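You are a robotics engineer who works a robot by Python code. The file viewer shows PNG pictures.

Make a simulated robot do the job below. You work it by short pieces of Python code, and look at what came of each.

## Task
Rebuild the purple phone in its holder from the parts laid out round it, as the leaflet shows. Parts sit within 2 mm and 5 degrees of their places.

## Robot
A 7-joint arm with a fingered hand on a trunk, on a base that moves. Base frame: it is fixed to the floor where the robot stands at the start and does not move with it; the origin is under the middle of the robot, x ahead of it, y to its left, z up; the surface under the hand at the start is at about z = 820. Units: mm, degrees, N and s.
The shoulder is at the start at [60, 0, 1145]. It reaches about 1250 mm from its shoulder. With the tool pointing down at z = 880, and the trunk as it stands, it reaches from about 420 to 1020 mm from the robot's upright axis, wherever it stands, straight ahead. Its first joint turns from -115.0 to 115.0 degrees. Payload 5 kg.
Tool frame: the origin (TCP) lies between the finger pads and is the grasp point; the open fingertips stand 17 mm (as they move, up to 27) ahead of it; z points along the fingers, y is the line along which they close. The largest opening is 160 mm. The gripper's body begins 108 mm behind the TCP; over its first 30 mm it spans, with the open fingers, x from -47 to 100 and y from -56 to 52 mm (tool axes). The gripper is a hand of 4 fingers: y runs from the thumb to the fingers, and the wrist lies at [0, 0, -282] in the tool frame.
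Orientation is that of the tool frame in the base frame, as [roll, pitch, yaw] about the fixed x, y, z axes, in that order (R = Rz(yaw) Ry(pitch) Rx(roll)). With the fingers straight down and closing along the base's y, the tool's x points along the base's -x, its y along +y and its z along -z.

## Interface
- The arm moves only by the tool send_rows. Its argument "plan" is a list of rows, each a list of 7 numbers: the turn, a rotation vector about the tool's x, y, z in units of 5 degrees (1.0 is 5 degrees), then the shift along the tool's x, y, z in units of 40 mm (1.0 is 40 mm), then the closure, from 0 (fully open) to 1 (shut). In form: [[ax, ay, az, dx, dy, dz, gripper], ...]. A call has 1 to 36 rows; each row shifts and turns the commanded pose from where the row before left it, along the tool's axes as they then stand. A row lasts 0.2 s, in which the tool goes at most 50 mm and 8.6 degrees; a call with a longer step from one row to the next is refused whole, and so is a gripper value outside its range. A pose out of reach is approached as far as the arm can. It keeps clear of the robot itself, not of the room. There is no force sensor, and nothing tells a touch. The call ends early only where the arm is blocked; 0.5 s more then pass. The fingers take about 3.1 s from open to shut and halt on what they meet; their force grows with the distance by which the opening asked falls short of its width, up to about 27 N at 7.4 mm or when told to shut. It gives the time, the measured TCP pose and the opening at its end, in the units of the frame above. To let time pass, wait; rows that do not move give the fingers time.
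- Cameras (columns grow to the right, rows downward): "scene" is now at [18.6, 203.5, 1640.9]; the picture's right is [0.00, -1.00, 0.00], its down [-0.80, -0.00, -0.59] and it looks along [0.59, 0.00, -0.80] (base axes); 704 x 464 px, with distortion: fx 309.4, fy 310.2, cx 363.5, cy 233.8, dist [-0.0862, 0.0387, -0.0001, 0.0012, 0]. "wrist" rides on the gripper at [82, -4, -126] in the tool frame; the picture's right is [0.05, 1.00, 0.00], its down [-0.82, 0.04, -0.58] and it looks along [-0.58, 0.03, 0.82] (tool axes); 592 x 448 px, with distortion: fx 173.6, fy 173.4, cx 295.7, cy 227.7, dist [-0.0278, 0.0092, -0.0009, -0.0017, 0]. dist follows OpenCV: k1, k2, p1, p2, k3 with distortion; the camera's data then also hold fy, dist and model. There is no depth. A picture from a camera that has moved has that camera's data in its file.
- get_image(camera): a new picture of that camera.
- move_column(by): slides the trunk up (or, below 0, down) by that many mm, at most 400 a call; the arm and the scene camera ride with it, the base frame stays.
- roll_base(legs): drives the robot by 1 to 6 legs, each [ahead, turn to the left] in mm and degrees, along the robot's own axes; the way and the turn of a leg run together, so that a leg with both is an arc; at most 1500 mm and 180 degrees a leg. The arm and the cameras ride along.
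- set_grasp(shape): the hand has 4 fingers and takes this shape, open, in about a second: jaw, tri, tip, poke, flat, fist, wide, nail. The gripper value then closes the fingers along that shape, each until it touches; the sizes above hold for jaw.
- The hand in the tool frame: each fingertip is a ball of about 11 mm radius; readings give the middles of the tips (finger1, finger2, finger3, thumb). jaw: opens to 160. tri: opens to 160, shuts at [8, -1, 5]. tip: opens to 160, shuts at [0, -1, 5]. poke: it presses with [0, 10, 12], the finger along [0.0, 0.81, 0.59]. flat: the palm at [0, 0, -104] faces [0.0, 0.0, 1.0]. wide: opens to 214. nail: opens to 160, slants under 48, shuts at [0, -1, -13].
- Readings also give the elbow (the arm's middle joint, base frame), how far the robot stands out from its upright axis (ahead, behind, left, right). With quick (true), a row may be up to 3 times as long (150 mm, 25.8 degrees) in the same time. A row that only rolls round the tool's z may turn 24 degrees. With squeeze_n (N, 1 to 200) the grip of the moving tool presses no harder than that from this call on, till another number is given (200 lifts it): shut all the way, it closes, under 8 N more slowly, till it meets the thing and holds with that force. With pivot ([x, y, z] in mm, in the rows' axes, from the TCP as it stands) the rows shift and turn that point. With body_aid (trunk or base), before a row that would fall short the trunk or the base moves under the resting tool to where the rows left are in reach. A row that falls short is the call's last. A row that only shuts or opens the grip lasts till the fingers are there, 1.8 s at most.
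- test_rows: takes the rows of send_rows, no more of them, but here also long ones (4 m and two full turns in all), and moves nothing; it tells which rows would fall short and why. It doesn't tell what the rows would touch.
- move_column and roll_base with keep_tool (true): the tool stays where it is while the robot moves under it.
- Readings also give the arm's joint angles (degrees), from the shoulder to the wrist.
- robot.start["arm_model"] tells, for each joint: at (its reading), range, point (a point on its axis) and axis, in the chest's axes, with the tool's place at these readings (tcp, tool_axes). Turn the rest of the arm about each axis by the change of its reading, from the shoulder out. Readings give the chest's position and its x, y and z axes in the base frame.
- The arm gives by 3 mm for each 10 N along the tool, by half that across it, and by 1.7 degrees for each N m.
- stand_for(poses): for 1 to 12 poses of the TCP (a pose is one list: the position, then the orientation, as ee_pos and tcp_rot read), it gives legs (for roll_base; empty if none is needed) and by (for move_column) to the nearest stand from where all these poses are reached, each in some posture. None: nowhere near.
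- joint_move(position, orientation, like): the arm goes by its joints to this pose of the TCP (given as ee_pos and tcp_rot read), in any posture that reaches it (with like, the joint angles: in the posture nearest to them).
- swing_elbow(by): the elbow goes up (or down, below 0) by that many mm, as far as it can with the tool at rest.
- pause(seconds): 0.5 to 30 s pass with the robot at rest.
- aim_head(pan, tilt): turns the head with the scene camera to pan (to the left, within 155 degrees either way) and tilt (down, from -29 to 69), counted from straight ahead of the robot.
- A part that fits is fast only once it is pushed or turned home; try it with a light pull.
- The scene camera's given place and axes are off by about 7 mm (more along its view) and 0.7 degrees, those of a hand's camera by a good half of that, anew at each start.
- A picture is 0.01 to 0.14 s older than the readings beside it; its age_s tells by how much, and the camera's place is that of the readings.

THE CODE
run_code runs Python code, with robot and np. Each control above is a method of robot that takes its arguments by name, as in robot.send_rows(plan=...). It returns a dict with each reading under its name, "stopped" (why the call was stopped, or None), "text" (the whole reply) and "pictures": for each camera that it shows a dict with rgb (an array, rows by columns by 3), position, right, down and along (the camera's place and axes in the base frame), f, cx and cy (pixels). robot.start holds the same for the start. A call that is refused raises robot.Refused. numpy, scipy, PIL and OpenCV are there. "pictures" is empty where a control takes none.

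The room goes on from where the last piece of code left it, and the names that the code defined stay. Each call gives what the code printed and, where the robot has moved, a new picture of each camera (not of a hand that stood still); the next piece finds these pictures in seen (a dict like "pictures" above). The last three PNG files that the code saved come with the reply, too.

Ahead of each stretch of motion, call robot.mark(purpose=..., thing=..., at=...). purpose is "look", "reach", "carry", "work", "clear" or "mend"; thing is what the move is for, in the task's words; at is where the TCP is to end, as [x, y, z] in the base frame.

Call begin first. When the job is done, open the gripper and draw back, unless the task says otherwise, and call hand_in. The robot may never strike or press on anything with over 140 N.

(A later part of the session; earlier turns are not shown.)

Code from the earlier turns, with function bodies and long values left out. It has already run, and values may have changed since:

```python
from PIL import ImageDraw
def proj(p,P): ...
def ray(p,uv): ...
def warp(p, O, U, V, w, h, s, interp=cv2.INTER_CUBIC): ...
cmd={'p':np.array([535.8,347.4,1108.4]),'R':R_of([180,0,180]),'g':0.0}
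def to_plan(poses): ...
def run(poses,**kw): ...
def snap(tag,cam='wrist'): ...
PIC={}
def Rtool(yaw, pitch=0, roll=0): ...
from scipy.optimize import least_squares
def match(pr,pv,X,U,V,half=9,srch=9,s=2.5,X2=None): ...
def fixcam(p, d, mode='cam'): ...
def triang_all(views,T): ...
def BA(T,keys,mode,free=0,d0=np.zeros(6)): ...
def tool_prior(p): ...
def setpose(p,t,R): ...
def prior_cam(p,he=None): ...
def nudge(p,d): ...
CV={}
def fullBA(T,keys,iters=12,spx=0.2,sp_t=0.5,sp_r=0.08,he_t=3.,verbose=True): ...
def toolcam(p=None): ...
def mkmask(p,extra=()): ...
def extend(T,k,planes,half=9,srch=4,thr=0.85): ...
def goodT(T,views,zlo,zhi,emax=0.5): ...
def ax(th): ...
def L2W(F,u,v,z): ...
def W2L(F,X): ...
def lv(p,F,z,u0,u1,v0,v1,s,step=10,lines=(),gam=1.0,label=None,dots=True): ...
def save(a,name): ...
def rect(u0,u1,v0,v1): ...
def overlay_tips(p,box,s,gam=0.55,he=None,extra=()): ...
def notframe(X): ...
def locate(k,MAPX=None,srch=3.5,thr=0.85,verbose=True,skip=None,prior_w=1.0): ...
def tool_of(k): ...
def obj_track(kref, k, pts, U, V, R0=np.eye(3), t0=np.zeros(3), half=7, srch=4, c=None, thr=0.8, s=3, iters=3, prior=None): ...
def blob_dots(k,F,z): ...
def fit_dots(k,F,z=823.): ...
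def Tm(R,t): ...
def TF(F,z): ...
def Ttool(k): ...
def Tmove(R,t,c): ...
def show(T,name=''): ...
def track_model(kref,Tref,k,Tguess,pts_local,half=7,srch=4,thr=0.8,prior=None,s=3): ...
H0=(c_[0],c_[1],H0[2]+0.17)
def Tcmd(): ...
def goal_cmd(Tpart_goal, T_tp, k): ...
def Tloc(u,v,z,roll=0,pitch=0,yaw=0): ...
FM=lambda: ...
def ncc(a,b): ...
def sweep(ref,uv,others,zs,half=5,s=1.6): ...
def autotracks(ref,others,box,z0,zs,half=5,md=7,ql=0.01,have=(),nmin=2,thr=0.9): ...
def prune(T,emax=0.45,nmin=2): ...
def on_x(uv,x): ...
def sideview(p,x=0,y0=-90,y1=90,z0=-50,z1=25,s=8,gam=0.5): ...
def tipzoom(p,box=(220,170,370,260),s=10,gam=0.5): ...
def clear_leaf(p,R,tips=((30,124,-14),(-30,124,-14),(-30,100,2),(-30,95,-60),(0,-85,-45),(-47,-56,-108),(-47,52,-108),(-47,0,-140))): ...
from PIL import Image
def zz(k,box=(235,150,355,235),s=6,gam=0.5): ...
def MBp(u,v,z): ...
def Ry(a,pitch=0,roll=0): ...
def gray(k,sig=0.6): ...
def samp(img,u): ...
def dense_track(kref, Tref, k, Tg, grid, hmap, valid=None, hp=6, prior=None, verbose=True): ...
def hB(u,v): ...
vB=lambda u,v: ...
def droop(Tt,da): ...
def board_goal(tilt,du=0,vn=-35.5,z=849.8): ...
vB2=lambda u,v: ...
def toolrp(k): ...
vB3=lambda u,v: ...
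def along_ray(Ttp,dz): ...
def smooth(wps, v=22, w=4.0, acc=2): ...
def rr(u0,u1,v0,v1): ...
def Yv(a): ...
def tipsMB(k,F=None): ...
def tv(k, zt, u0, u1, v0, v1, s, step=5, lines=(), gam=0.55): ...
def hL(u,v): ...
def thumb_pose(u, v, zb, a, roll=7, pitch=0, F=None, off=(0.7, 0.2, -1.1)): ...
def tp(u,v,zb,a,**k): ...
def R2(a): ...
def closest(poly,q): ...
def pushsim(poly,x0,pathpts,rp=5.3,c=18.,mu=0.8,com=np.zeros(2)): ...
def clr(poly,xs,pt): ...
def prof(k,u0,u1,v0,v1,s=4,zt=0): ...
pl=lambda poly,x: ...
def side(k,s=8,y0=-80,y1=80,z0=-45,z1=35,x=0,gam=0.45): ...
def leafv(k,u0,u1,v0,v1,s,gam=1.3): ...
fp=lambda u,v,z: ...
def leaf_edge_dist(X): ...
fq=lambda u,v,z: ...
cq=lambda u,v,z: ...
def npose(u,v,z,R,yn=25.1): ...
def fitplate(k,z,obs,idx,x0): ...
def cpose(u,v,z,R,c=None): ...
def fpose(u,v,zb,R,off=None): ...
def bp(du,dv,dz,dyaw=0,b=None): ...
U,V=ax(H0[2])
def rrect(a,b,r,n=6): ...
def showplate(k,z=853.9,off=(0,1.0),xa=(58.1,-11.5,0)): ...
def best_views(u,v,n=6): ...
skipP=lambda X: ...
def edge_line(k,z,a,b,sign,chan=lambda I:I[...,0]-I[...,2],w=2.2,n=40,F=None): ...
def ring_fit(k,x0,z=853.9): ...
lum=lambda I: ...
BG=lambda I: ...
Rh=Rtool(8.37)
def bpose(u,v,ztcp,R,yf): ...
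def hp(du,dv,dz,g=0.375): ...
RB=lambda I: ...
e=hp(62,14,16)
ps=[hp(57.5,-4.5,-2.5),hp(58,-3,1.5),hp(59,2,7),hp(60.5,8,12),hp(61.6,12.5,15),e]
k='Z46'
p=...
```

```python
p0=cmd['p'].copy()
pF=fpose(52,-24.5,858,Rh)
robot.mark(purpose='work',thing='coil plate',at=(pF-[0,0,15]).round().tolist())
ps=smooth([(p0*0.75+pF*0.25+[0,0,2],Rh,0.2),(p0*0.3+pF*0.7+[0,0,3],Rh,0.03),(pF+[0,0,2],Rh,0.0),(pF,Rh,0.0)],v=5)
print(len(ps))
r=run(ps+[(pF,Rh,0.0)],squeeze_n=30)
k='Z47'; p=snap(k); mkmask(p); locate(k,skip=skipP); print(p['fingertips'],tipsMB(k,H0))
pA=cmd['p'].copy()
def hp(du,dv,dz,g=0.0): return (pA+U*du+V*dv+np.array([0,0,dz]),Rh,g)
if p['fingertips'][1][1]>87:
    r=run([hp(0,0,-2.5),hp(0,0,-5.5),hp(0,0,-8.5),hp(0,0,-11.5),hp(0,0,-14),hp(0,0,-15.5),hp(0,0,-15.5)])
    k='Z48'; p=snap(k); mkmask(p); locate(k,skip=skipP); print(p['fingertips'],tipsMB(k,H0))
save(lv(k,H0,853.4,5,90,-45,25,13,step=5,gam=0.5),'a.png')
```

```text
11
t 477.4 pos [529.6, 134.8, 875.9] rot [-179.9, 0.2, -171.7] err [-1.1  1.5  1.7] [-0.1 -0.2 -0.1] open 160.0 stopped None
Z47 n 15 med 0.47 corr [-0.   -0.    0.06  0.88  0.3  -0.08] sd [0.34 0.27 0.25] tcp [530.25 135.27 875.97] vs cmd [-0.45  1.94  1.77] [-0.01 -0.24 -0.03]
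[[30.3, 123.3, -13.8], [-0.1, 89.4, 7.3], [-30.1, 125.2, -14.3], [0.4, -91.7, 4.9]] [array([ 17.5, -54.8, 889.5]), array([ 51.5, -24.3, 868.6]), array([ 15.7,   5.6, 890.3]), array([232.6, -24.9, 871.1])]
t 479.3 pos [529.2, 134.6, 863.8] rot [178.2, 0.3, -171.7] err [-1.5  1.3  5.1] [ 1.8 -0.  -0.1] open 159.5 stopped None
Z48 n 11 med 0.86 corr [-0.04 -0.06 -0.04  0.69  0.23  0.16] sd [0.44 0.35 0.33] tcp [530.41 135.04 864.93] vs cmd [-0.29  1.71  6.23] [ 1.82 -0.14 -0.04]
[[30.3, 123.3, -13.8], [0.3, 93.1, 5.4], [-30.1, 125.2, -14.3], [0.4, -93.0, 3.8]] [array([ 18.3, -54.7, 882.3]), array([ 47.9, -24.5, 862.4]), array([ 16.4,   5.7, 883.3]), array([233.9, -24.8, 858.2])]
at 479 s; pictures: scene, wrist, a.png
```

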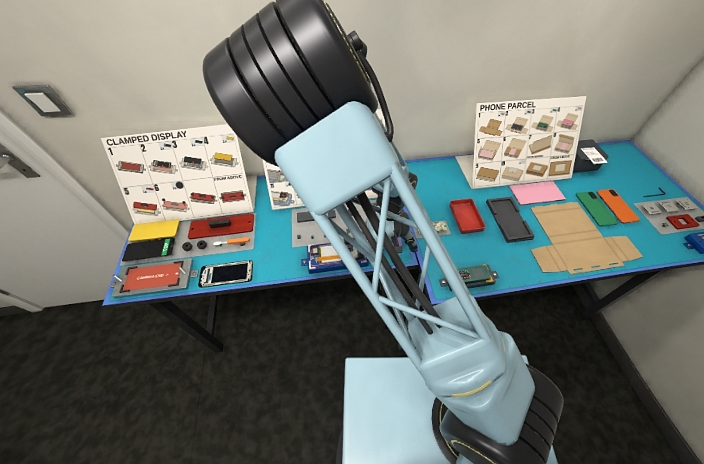

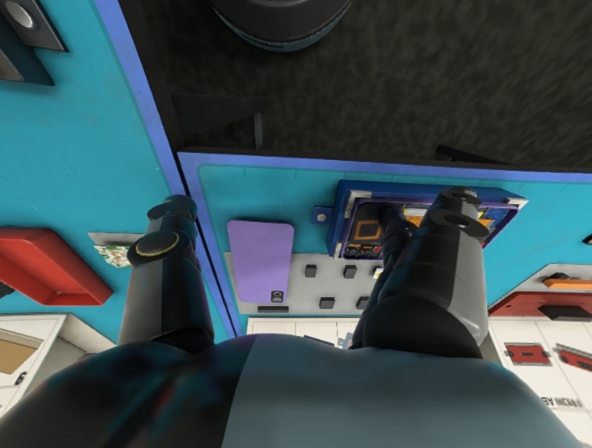

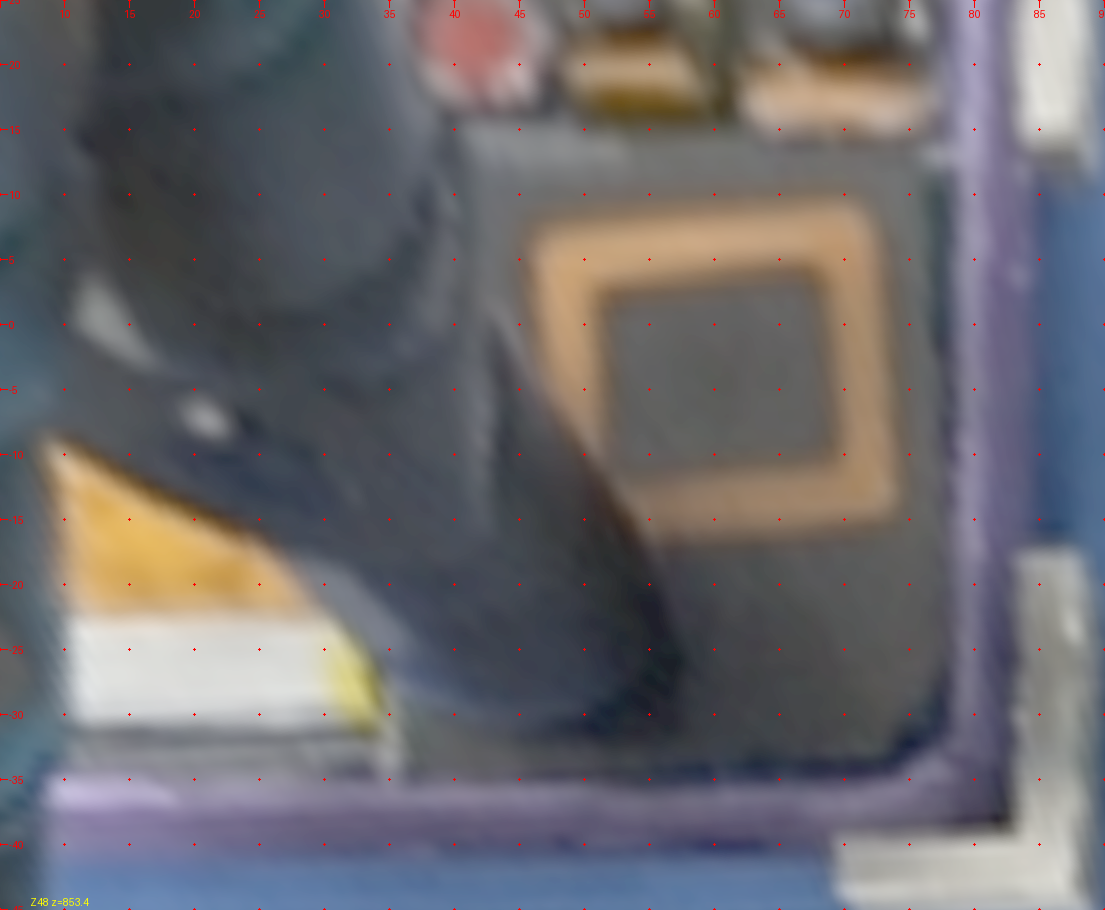

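```python
robot.mark(purpose='work',thing='coil plate',at=hp(-8,10,-16.5)[0].round().tolist())
ps=[hp(-2,0.7,-16),hp(-3.8,2.2,-16.5),hp(-5,4.2,-16.5),hp(-6.2,6.3,-16.5),hp(-7.2,8.3,-16.5),hp(-7.8,9.6,-16.5),hp(-8,10,-16.5)]
r=run(ps)
k='Z49'; p=snap(k); mkmask(p); locate(k,skip=skipP); print(p['fingertips'],tipsMB(k,H0))
save(lv(k,H0,853.4,5,90,-45,25,13,step=5,gam=0.5),'a.png')
```

```text
t 481.2 pos [536.3, 143.0, 866.1] rot [177.5, 0.2, -170.8] err [-3.1  0.3  8.4] [2.5 0.2 0.8] open 160.0 stopped None
Z49 n 14 med 0.57 corr [ 0.08  0.03  0.01  1.53 -0.36 -1.16] sd [0.4  0.38 0.38] tcp [537.77 143.   865.  ] vs cmd [-1.66  0.3   7.3 ] [2.58 0.25 0.9 ]
[[30.3, 123.3, -13.8], [0.3, 89.6, 6.8], [-30.1, 125.2, -14.3], [0.4, -93.0, 3.8]] [array([ 12.2, -48.2, 884.3]), array([ 44.5, -17.6, 862.2]), array([  9.4,  12.2, 885. ]), array([227. , -14.8, 857. ])]
at 481 s; pictures: scene, wrist, a.png
```

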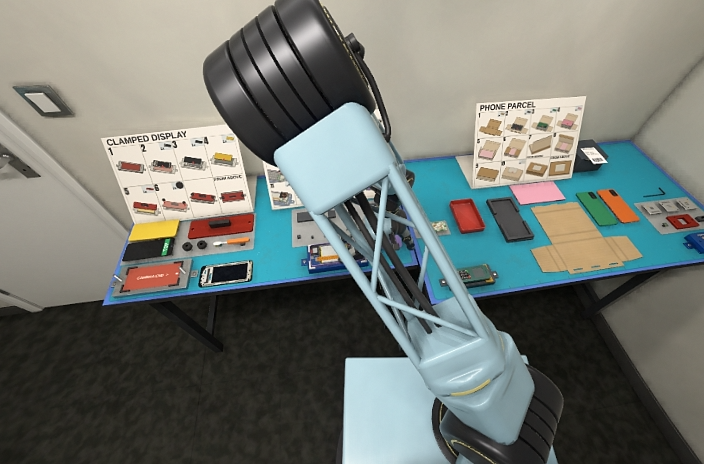

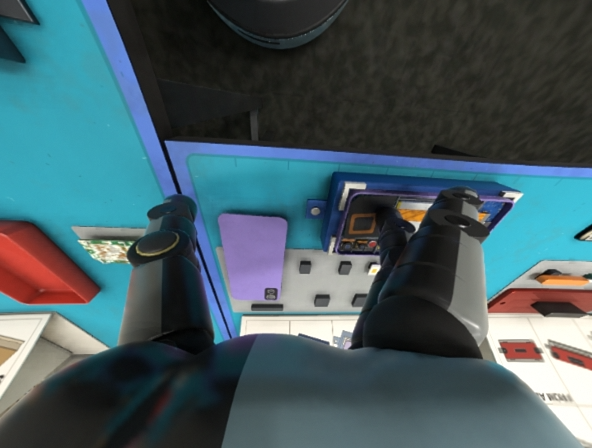

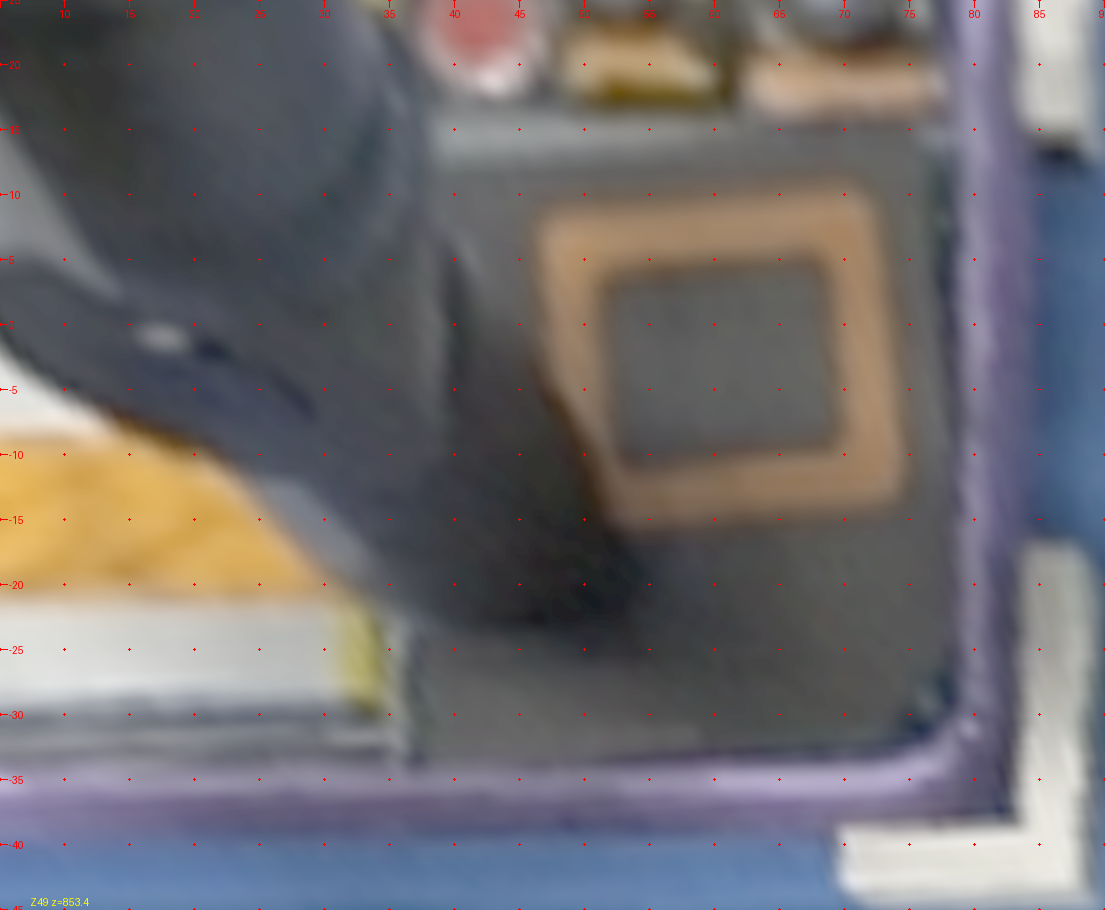

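```python
from scipy.special import erf
def pix_in(k,u0,u1,v0,v1,z):
    c=CV[k]; q=proj(c,np.array([L2W(H0,u,v,z) for u in (u0,u1) for v in (v0,v1)]))
    xs,ys=np.meshgrid(np.arange(int(q[:,0].min()),int(q[:,0].max())+1),np.arange(int(q[:,1].min()),int(q[:,1].max())+1))
    uv=np.c_[xs.ravel(),ys.ravel()].astype(float); d=ray(c,uv); X=c['position']+d*((z-c['position'][2])/d[:,2])[:,None]
    P=np.array([W2L(H0,x)[:2] for x in X]); m=(P[:,0]>u0)&(P[:,0]<u1)&(P[:,1]>v0)&(P[:,1]<v1)
    return P[m],c['rgb'][ys.ravel()[m],xs.ravel()[m]].astype(float)
def ringphoto(k):
    P,C=pix_in(k,44,78.0,-20,12.0,854.0); y=C[:,0]-C[:,2]; 
    def model(x):
        d=P-x[:2]; a,b=np.radians(x[2]),np.radians(x[3])
        t=-d[:,0]*np.sin(a)+d[:,1]*np.cos(a); s=d[:,0]*np.cos(b)+d[:,1]*np.sin(b)
        box=lambda hs,ht:(0.5*erf((hs-abs(s))/x[8])+0.5)*(0.5*erf((ht-abs(t))/x[9])+0.5)
        return (box(x[4],x[5])-box(x[6],x[7]))*(x[10]+x[11]*s+x[12]*t)+x[13]
    s=least_squares(lambda x:model(x)-y,[61.8,-3.4,5.5,5.5,12.9,12.8,8.7,8.0,1,1,80,0,0,0],loss='soft_l1',f_scale=4)
    return s.x,np.sqrt(np.mean(s.fun**2))
out=[]
for k in ('Z25','Z26','Z27','Z28','Z29','Z30','Z31','Z32','Z33','Z34','Z35','Z37','Z40','Z41','Z42','Z46'):
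    x,e=ringphoto(k)
    rn=edge_line(k,853.9,(-5,-34.9),(68,-34.9),-1,BG,w=2.5,n=120)[1]
    try: fl=edge_line(k,853.2,(-25,-21.5),(28,-21.5),1,w=2.5,n=80)[1]
    except: fl=np.nan
    try: rr_=edge_line(k,853.9,(x[0]+17.9,-22),(x[0]+17.9,26),-1,BG,w=2.0,n=80)[1]-90
    except: rr_=np.nan
    out.append((x[2],x[3],rn,fl,rr_)); print(k,x[:2].round(1),np.round(out[-1],2),x[4:8].round(1),round(e,1))
out=np.array(out); print(np.nanmean(out,0).round(2),np.nanmedian(out,0).round(2),(np.nanstd(out,0)/4).round(2))
```

```text
Z25 [61.9 -3.3] [ 5.68  5.53  0.14 -0.08  1.54] [12.4 11.5  9.6  8.4] 3.4
Z26 [62.1 -2.9] [ 5.98  5.61  0.24 -0.11  0.72] [12.5 11.7  9.7  8.4] 3.7
Z27 [60.4 -3.3] [5.24 5.82 0.11 0.51 0.84] [12.1 11.2 10.1  8.9] 3.2
Z28 [61.1 -3.4] [ 6.19  4.95  0.26 -0.34  0.62] [12.4 11.5  9.5  8.4] 4.2
Z29 [61.  -3.6] [ 6.02  5.3   0.26 -0.37  0.69] [12.4 11.5  9.6  8.4] 3.6
Z30 [60.8 -3.6] [ 5.37  5.3   0.01 -0.18  0.75] [12.6 11.6  9.5  8.3] 3.2
Z31 [62.2 -3.2] [ 5.51  5.37  0.16 -0.14  0.55] [12.5 11.7  9.4  8.2] 3.9
Z32 [62.1 -3.4] [ 5.38  5.32  0.12 -0.    0.51] [12.5 11.6  9.4  8.3] 3.6
Z33 [61.9 -3.5] [ 5.77  5.15  0.2  -0.1   0.59] [12.5 11.5  9.6  8.4] 3.7
Z34 [61.9 -3.5] [ 5.88  5.01  0.23 -0.03  0.94] [12.6 11.6  9.4  8.3] 3.5
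Z35 [62.3 -3.2] [ 5.95  5.41  0.24 -0.27  0.21] [12.5 11.5  9.5  8.4] 3.3
Z37 [62.3 -3.6] [ 5.57  4.98  0.12 -0.12  0.43] [12.5 11.5  9.5  8.3] 3.5
Z40 [61.2 -3.3] [ 5.72  6.18  0.33 -0.43  0.96] [12.4 11.6  9.5  8.2] 2.3
Z41 [61.7 -3.4] [ 5.51  5.63  0.34 -0.31  0.12] [12.3 11.6  9.7  8.4] 2.5
Z42 [60.4 -3.4] [ 6.02  5.31  0.16 -0.36  0.39] [12.4 11.5  9.8  8.6] 5.9
Z46 [60.8 -4.1] [ 4.78  5.53 -0.21 -0.15 -0.6 ] [12.3 11.6  9.8  8.4] 2.6
[ 5.66  5.4   0.17 -0.16  0.58] [ 5.7   5.34  0.18 -0.14  0.61] [0.09 0.08 0.03 0.05 0.11]
at 481 s; pictures: none, as the robot has not moved
```

```python
ks=['Z29','X3','G3','L1','J1','Z15','Z3','Y15']
ims=[]
for k in ks:
    f=PIC[k]['fingertips'][3]; print(k,PIC[k]['shape'],PIC[k]['opening'],f)
    y0=int(round(f[1]/10)*10)
    ims.append(side(k,s=6,y0=y0-50,y1=y0+20,z0=-30,z1=40))
save(np.vstack([np.hstack(ims[:4]),np.hstack(ims[4:])]),'a.png')
# other cameras' views of the thumb
snap('S16','scene'); save(np.array(Image.fromarray(PIC['S16']['rgb']).crop((340,170,460,290)).resize((960,960),Image.BICUBIC)),'b.png')
```

```text
Z29 nail 87.2 [0.1, -58.3, 4.9]
X3 jaw 82.2 [-0.8, -57.0, 4.3]
G3 jaw 70.6 [-0.6, -48.9, 4.7]
L1 tip 61.5 [0.5, -48.4, 3.9]
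J1 nail 56.6 [-0.7, -41.0, -6.5]
Z15 nail 48.9 [0.6, -37.5, -13.8]
Z3 nail 29.4 [-1.0, -29.2, -14.0]
Y15 nail 18.6 [-0.6, -21.9, -14.4]
at 481 s; pictures: a.png, b.png
```

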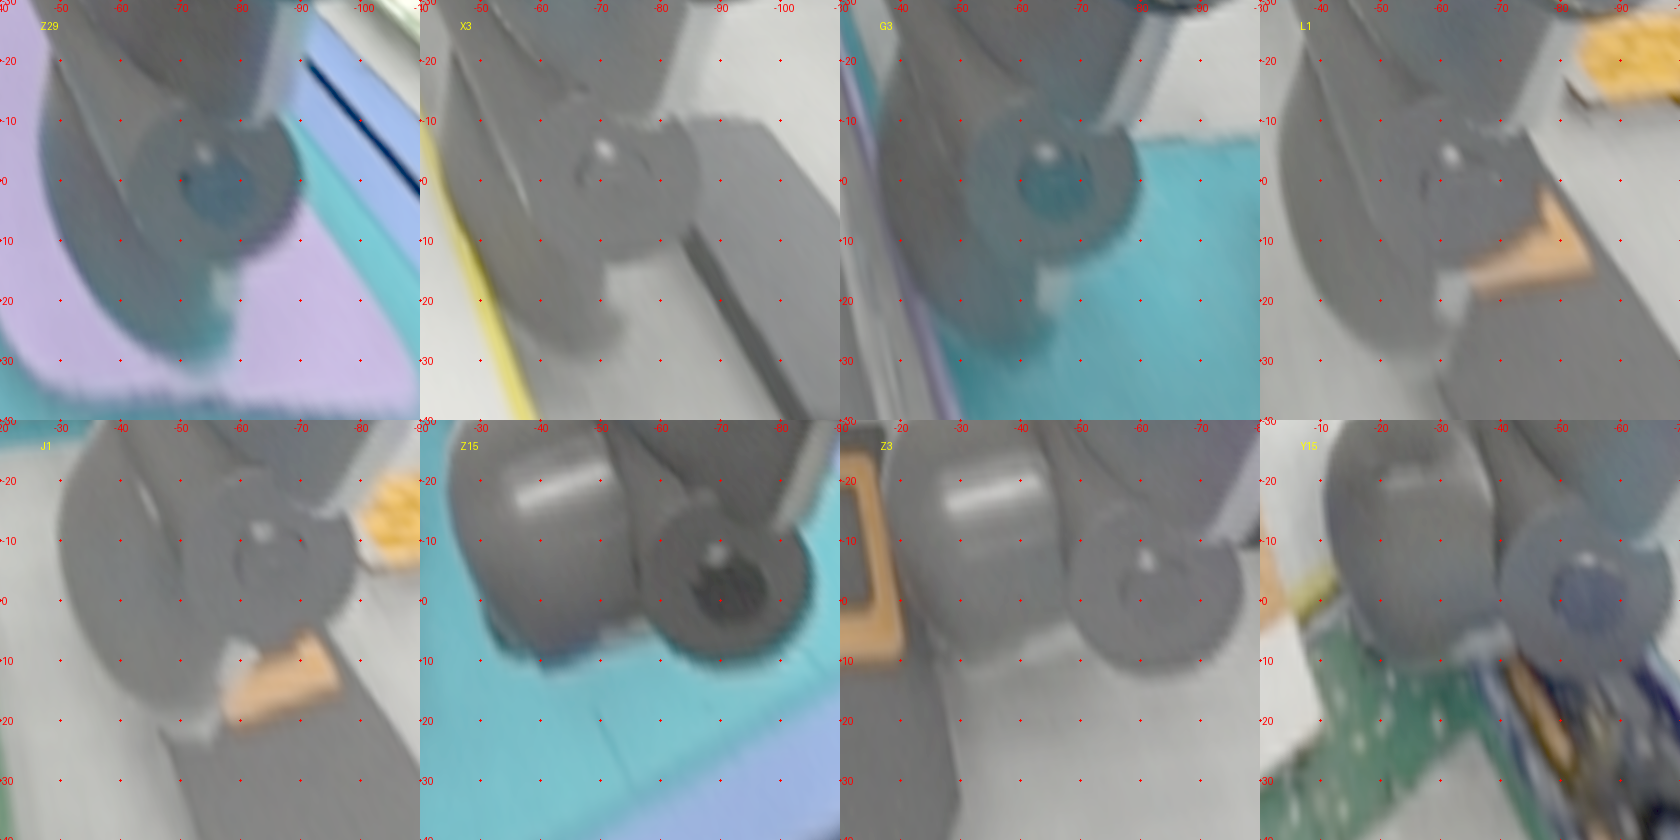

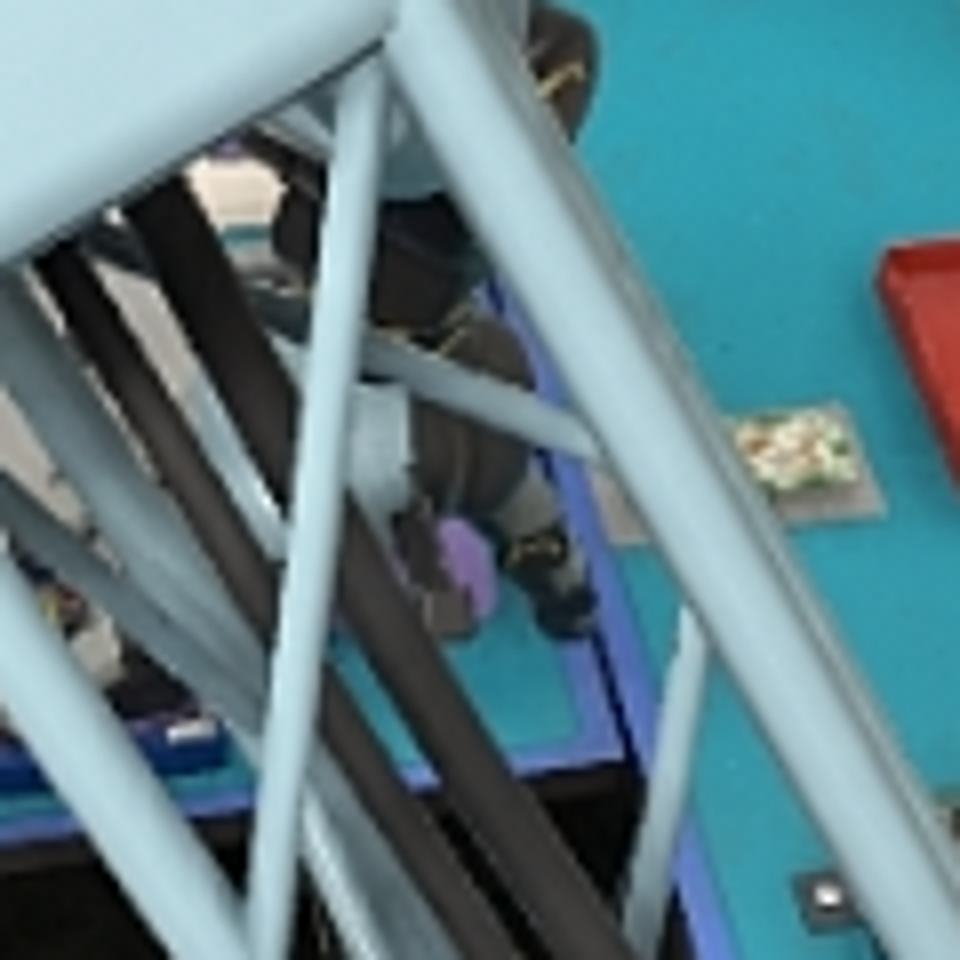

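```python
NT=np.array([0,-71.3,18.7]); offT=np.array([0.3,-1.3,-1.2])
def tn(u,v,z,roll,g=0.375,N=None):
    R=Rtool(8.37,0,roll); return (L2W(H0,u,v,z)-R@(NT if N is None else N)+offT,R,g)
p0=cmd['p'].copy(); e=tn(74,5.5,860,20); print(W2L(H0,e[0]),W2L(H0,p0))
w=[(p0+[-1.5,0,9],Rh,0.0),(p0+U*-6+[0,0,24],Rtool(8.37,0,1),0.04),(p0*0.5+e[0]*0.5+[0,0,22],Rtool(8.37,0,10),0.22),(e[0]+[0,0,7],Rtool(8.37,0,19),0.365),e]
ps=smooth(w,v=13,w=2.5)+[e]
print(len(ps))
for q in ps: print(np.round([W2L(H0,q[0]+q[1]@np.array([0,s*(11+80*(1-q[2])),19.5]))[[0,2]] for s in (1,-1)],0).ravel(),end=';')
tw=[tn(79.6-3.2*np.sin(np.radians(14+a)),5.5,853.9-3.2*np.cos(np.radians(14+a)),a) for a in np.linspace(20,56,8)]
print(robot.test_rows(plan=to_plan(ps+tw))['text'])
robot.mark(purpose='mend',thing='coil plate',at=e[0].round().tolist())
r=run(ps,squeeze_n=15)
k='Z50'; p=snap(k); mkmask(p); locate(k,skip=skipP); print(p['fingertips'],tipsMB(k,H0))
def vside(k,v,u0=62,u1=98,z0=845,z1=875,s=28,gam=0.5,lines=()):
    a=warp(CV[k],L2W(H0,u0,v,z1),U,np.array([0,0,-1.]),u1-u0,z1-z0,s); a=(255*(a/255.)**gam).astype(np.uint8); im=Image.fromarray(a); d=ImageDraw.Draw(im)
    for u in range(int(np.ceil(u0/5)*5),u1+1,5):
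        d.text(((u-u0)*s-6,2),str(u),fill='red')
        for z in range(z0,z1+1,5): X,Y=(u-u0)*s,(z1-z)*s; d.line([(X-2,Y),(X+2,Y)],fill='red'); d.line([(X,Y-2),(X,Y+2)],fill='red')
    for z in range(z0,z1+1,5): d.text((2,(z1-z)*s-5),str(z),fill='red')
    for ln in lines: d.line([((a_-u0)*s,(z1-b_)*s) for a_,b_ in ln],fill=(0,255,0))
    return np.array(im)
save(lv(k,H0,853.9,25,100,-45,35,12,step=5,gam=0.5),'a.png'); save(vside(k,0),'b.png')
```

```text
[ 14.72551562   5.60757007 900.75828823] [134.8298228  -14.29242993 857.7       ]
15
[ 44. 842. 226. 842.];[ 43. 851. 225. 851.];[ 41. 864. 216. 861.];[ 35. 872. 205. 865.];[ 26. 880. 189. 867.];[ 16. 886. 171. 869.];[  5. 892. 154. 869.];[ -5. 896. 137. 869.];[-18. 900. 118. 870.];[-32. 904.  98. 870.];[-44. 906.  81. 870.];[-50. 909.  69. 870.];[-50. 908.  66. 867.];[-49. 903.  65. 862.];[-49. 903.  65. 862.];every row is in reach
fingertips at the last pose, as now bent (base frame): [[508.0, 280.0, 1031.0], [539.0, 282.0, 994.0], [568.0, 288.0, 1034.0], [554.0, 178.0, 843.0]]
t 484.9 pos [541.0, 265.3, 900.1] rot [160.4, 0.2, -171.7] err [-0.6  0.9 -0.7] [-0.4 -0.3 -0.1] open 99.5 stopped None
Z50 n 53 med 0.22 corr [ 0.09 -0.01  0.05  1.01 -0.66  0.86] sd [0.21 0.2  0.25] tcp [541.55 265.02 902.11] vs cmd [-0.09  0.59  1.35] [-0.2  -0.23  0.07]
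[[29.7, 124.8, -15.1], [0.3, 59.6, 5.2], [-30.1, 125.2, -14.3], [-0.6, -64.9, 4.8]] [array([-98.2, -24.4, 958.4]), array([-43.7,   5.2, 917.4]), array([-98.9,  35.4, 958. ]), array([ 73.6,   6.4, 875.6])]
at 485 s; pictures: scene, wrist, a.png, b.png
```

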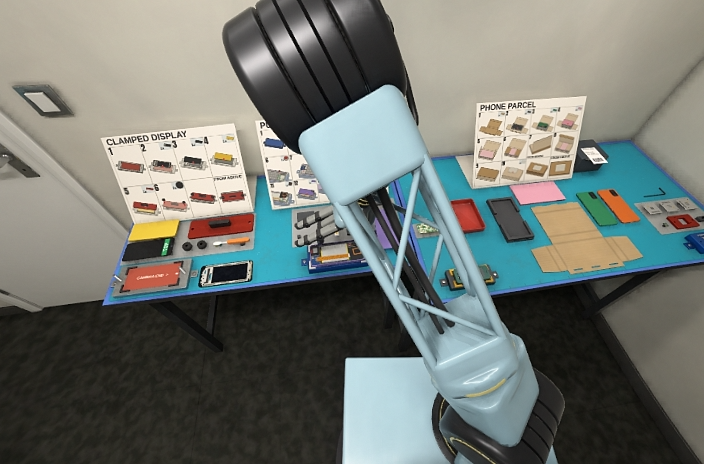

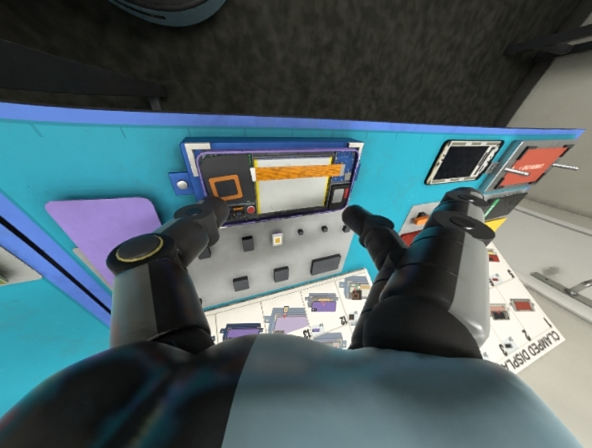

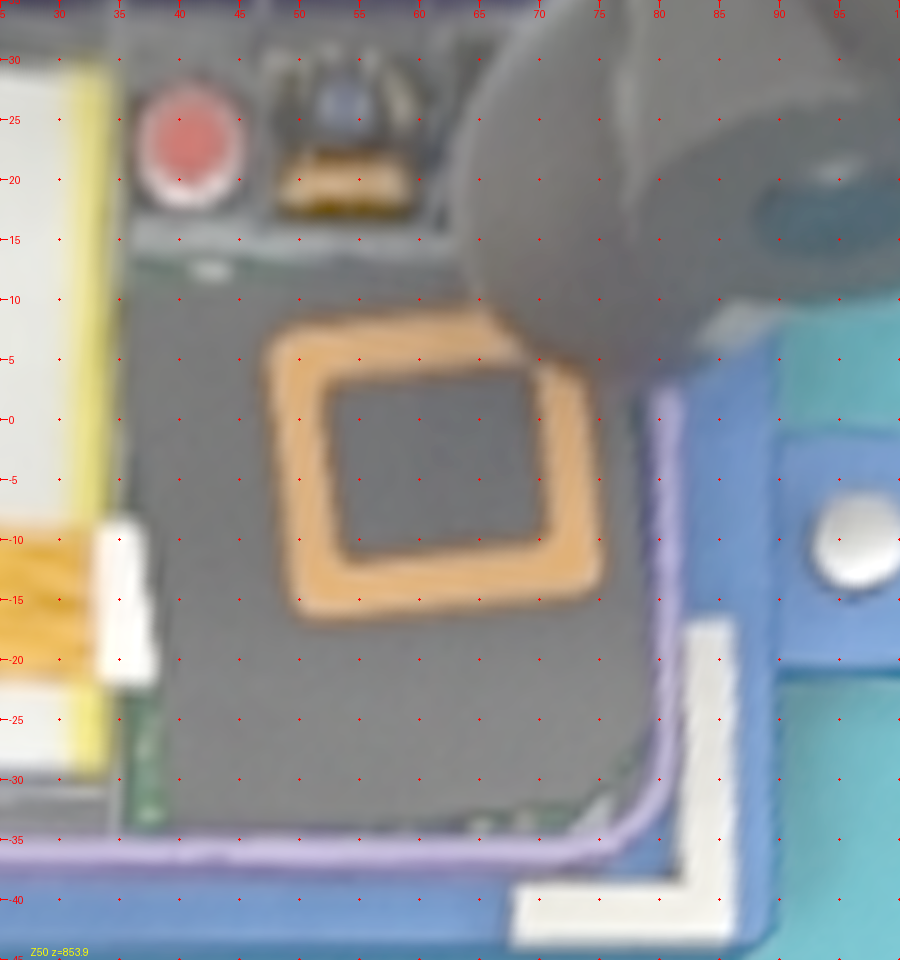

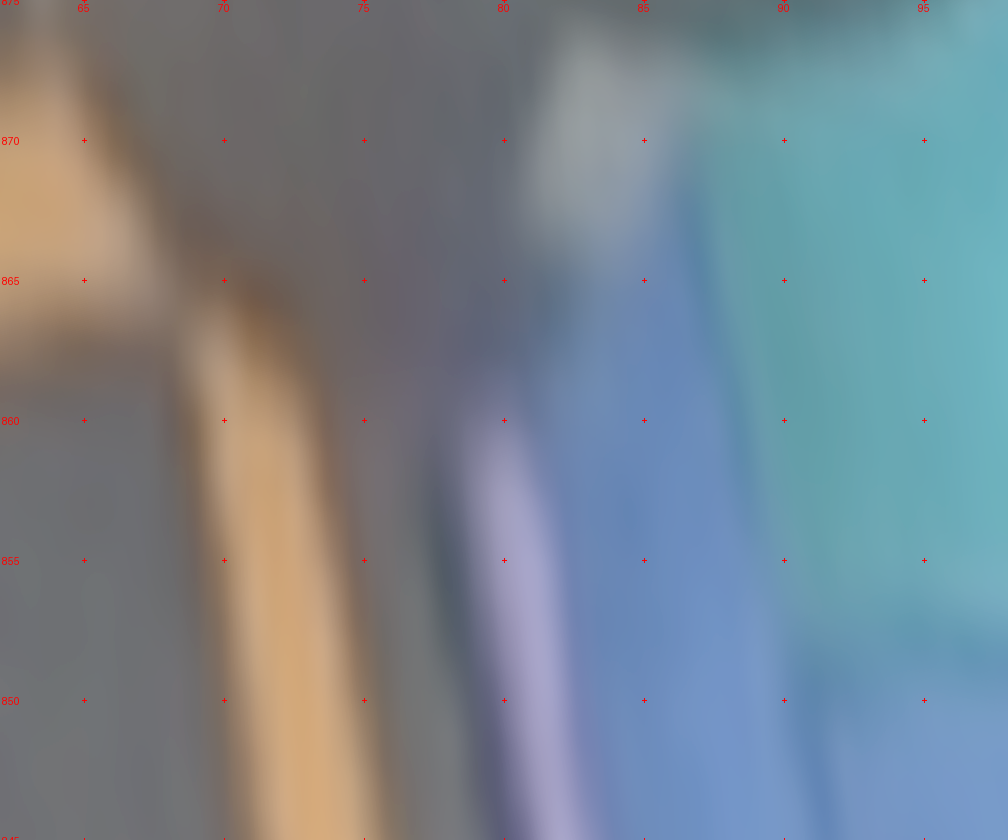

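```python
pB=cmd['p'].copy(); Rb=cmd['R'].copy()
def tq(du,dv,dz,g=0.375): return (pB+U*du+V*dv+np.array([0,0,dz]),Rb,g)
robot.mark(purpose='mend',thing='coil plate',at=tq(-2,-0.3,-6)[0].round().tolist())
r=run([tq(-0.8,-0.1,-1.5),tq(-1.6,-0.2,-3.5),tq(-2,-0.3,-5.2),tq(-2,-0.3,-6)])
k='Z51'; p=snap(k); mkmask(p); locate(k,skip=skipP); print(p['fingertips'],tipsMB(k,H0))
save(lv(k,H0,853.9,55,100,-25,25,20,step=5,gam=0.5),'a.png')
```

```text
t 486.1 pos [540.2, 266.7, 895.2] rot [160.4, 0.2, -171.7] err [-0.8  0.3  0.4] [-0.4 -0.3 -0.1] open 100.0 stopped None
Z51 n 50 med 0.22 corr [ 0.06 -0.02  0.07  0.76 -0.21  0.54] sd [0.17 0.16 0.16] tcp [540.72 266.79 896.05] vs cmd [-0.33  0.43  1.3 ] [-0.25 -0.2   0.09]
[[30.0, 124.1, -13.4], [0.2, 60.6, 6.8], [-29.8, 123.7, -14.5], [-0.3, -62.5, 4.5]] [array([-100. ,  -25.3,  950.5]), array([-47.1,   4.7, 910.1]), array([-99.3,  34.5, 951.5]), array([ 69.6,   5.5, 870.7])]
at 486 s; pictures: scene, wrist, a.png
```

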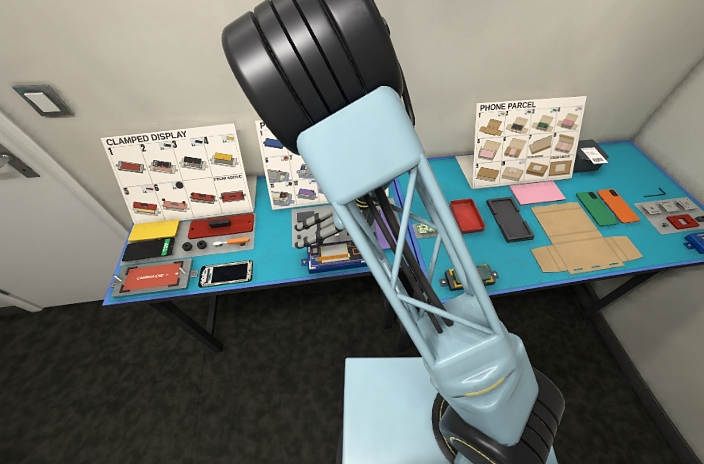

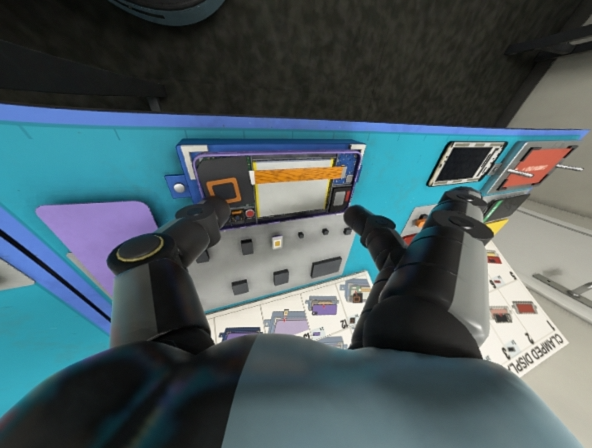

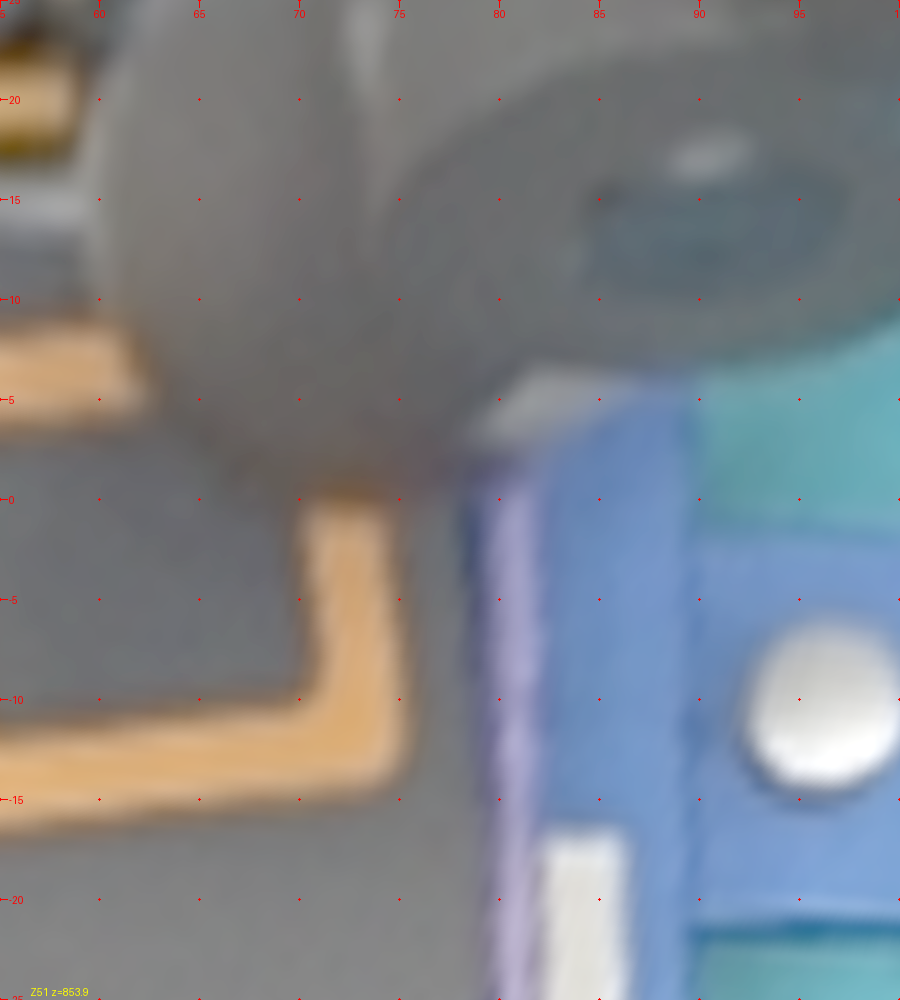

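```python
robot.mark(purpose='mend',thing='coil plate',at=tq(2.6,-0.3,-9.3)[0].round().tolist())
r=run([tq(-1.8,-0.3,-7.2),tq(-1,-0.3,-8.2),tq(-0.5,-0.3,-8.4)])
k='Z52'; p=snap(k); mkmask(p); locate(k,skip=skipP); print(p['fingertips'][3],tipsMB(k,H0)[3])
r=run([tq(0.7,-0.3,-8.7),tq(1.9,-0.3,-9.1),tq(2.6,-0.3,-9.3)])
k='Z53'; p=snap(k); mkmask(p); locate(k,skip=skipP); print(p['fingertips'][3],tipsMB(k,H0)[3])
save(np.hstack([lv(k,H0,853.9,60,95,-20,20,22,step=5,gam=0.5) for k in ('Z52','Z53')]),'a.png')
```

```text
t 487.0 pos [539.9, 265.9, 894.4] rot [160.4, 0.3, -171.7] err [-1.4  1.   2. ] [-0.4 -0.4 -0.1] open 99.9 stopped None
Z52 n 48 med 0.21 corr [ 0.11  0.    0.12  1.14 -0.08  0.53] sd [0.2  0.2  0.24] tcp [541.08 265.52 895.34] vs cmd [-0.19  0.65  2.98] [-0.15 -0.3   0.1 ]
[-0.1, -62.0, 3.8] [ 70.6   5.5 870.7]
t 488.0 pos [540.3, 263.4, 893.9] rot [160.4, 0.3, -171.7] err [-1.4  1.6  2.4] [-0.4 -0.4 -0.1] open 99.2 stopped None
Z53 n 49 med 0.22 corr [ 0.01 -0.01  0.09  0.08 -0.48  0.82] sd [0.19 0.17 0.22] tcp [540.97 263.32 895.14] vs cmd [-0.75  1.51  3.68] [-0.31 -0.31  0.08]
[-0.1, -60.9, 3.9] [ 71.8   5.1 871. ]
at 488 s; pictures: scene, wrist, a.png
```

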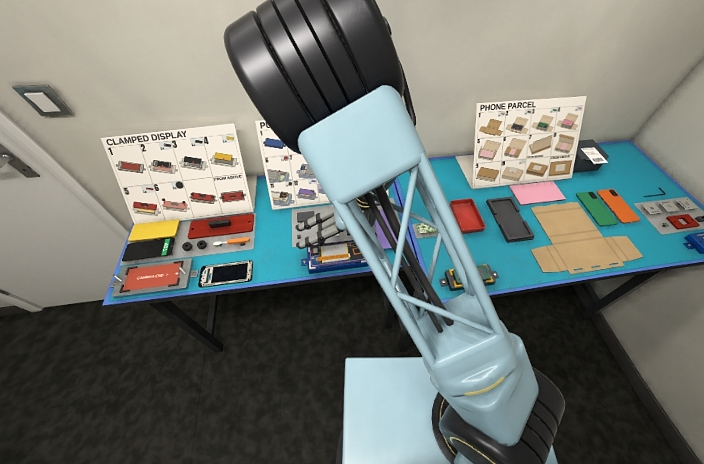

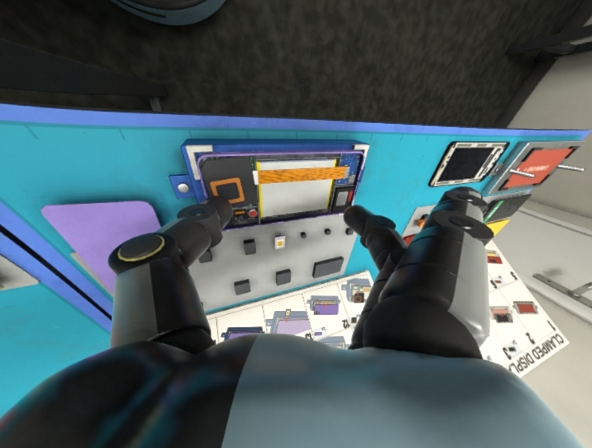

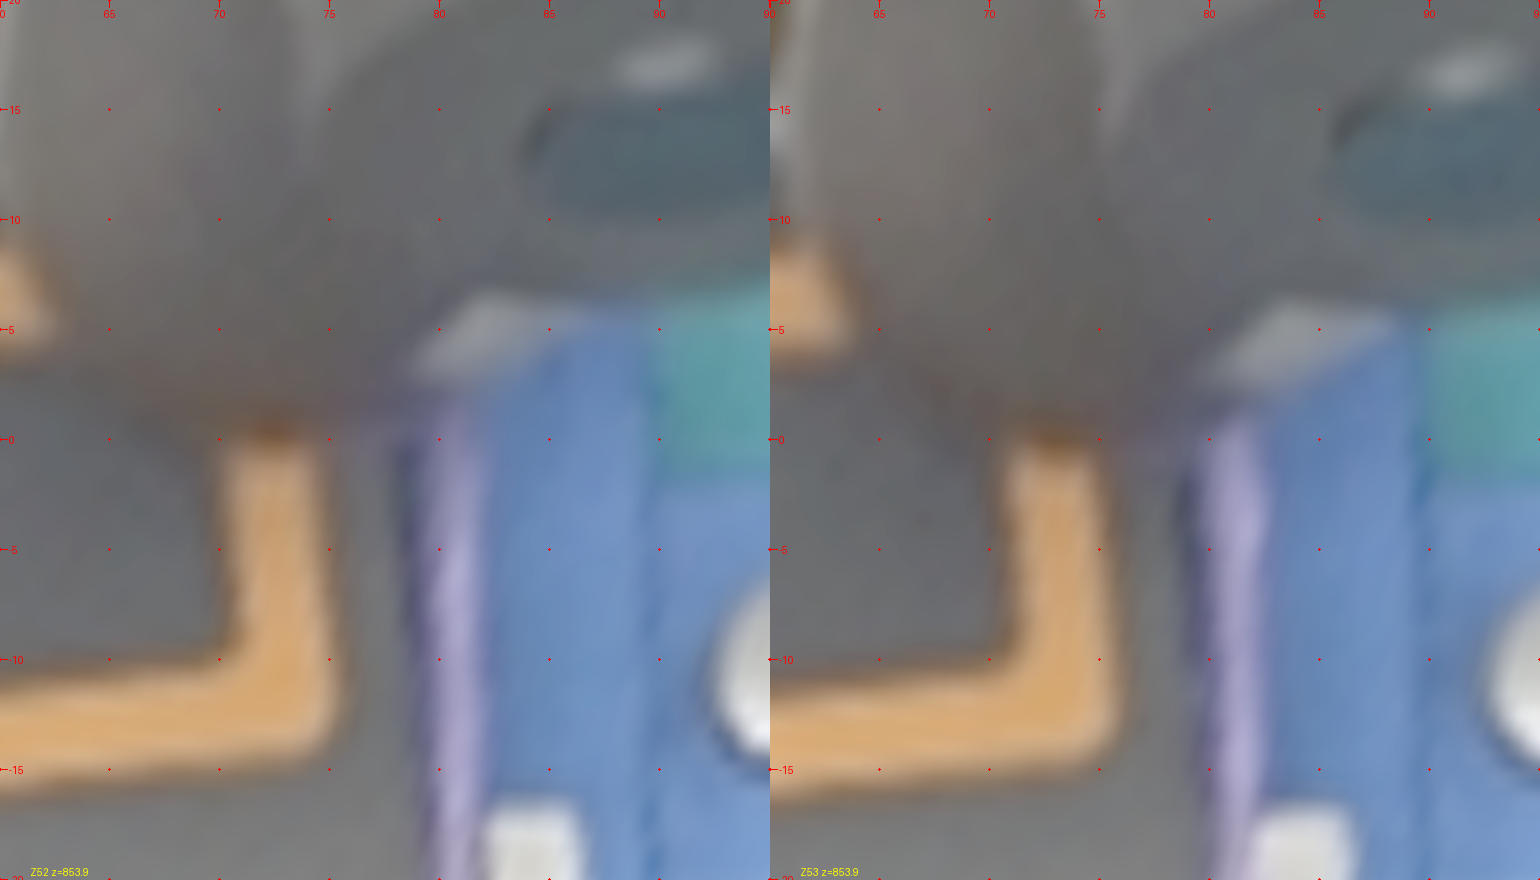

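```python
robot.mark(purpose='mend',thing='coil plate',at=tq(6,0.2,-9)[0].round().tolist())
r=run([tq(3.7,-0.1,-8.9),tq(5,0.1,-8.9),tq(6,0.2,-9)])
k='Z54'; p=snap(k); mkmask(p); locate(k,skip=skipP); print(p['fingertips'][3],tipsMB(k,H0)[3])
save(np.hstack([lv(k,H0,853.9,60,95,-20,20,22,step=5,gam=0.5) for k in ('Z53','Z54')]),'a.png')
```

```text
t 489.1 pos [542.4, 261.3, 893.2] rot [160.1, 0.2, -171.7] err [-0.3  2.8  1.4] [-0.1 -0.2 -0.1] open 99.7 stopped None
Z54 n 47 med 0.26 corr [-0.05  0.03  0.12  0.55 -0.64  0.59] sd [0.2  0.19 0.21] tcp [542.69 260.82 894.12] vs cmd [-0.02  2.3   2.36] [-0.15 -0.19  0.07]
[0.4, -63.0, 3.4] [ 76.6   5.9 869.6]
at 489 s; pictures: scene, wrist, a.png
```

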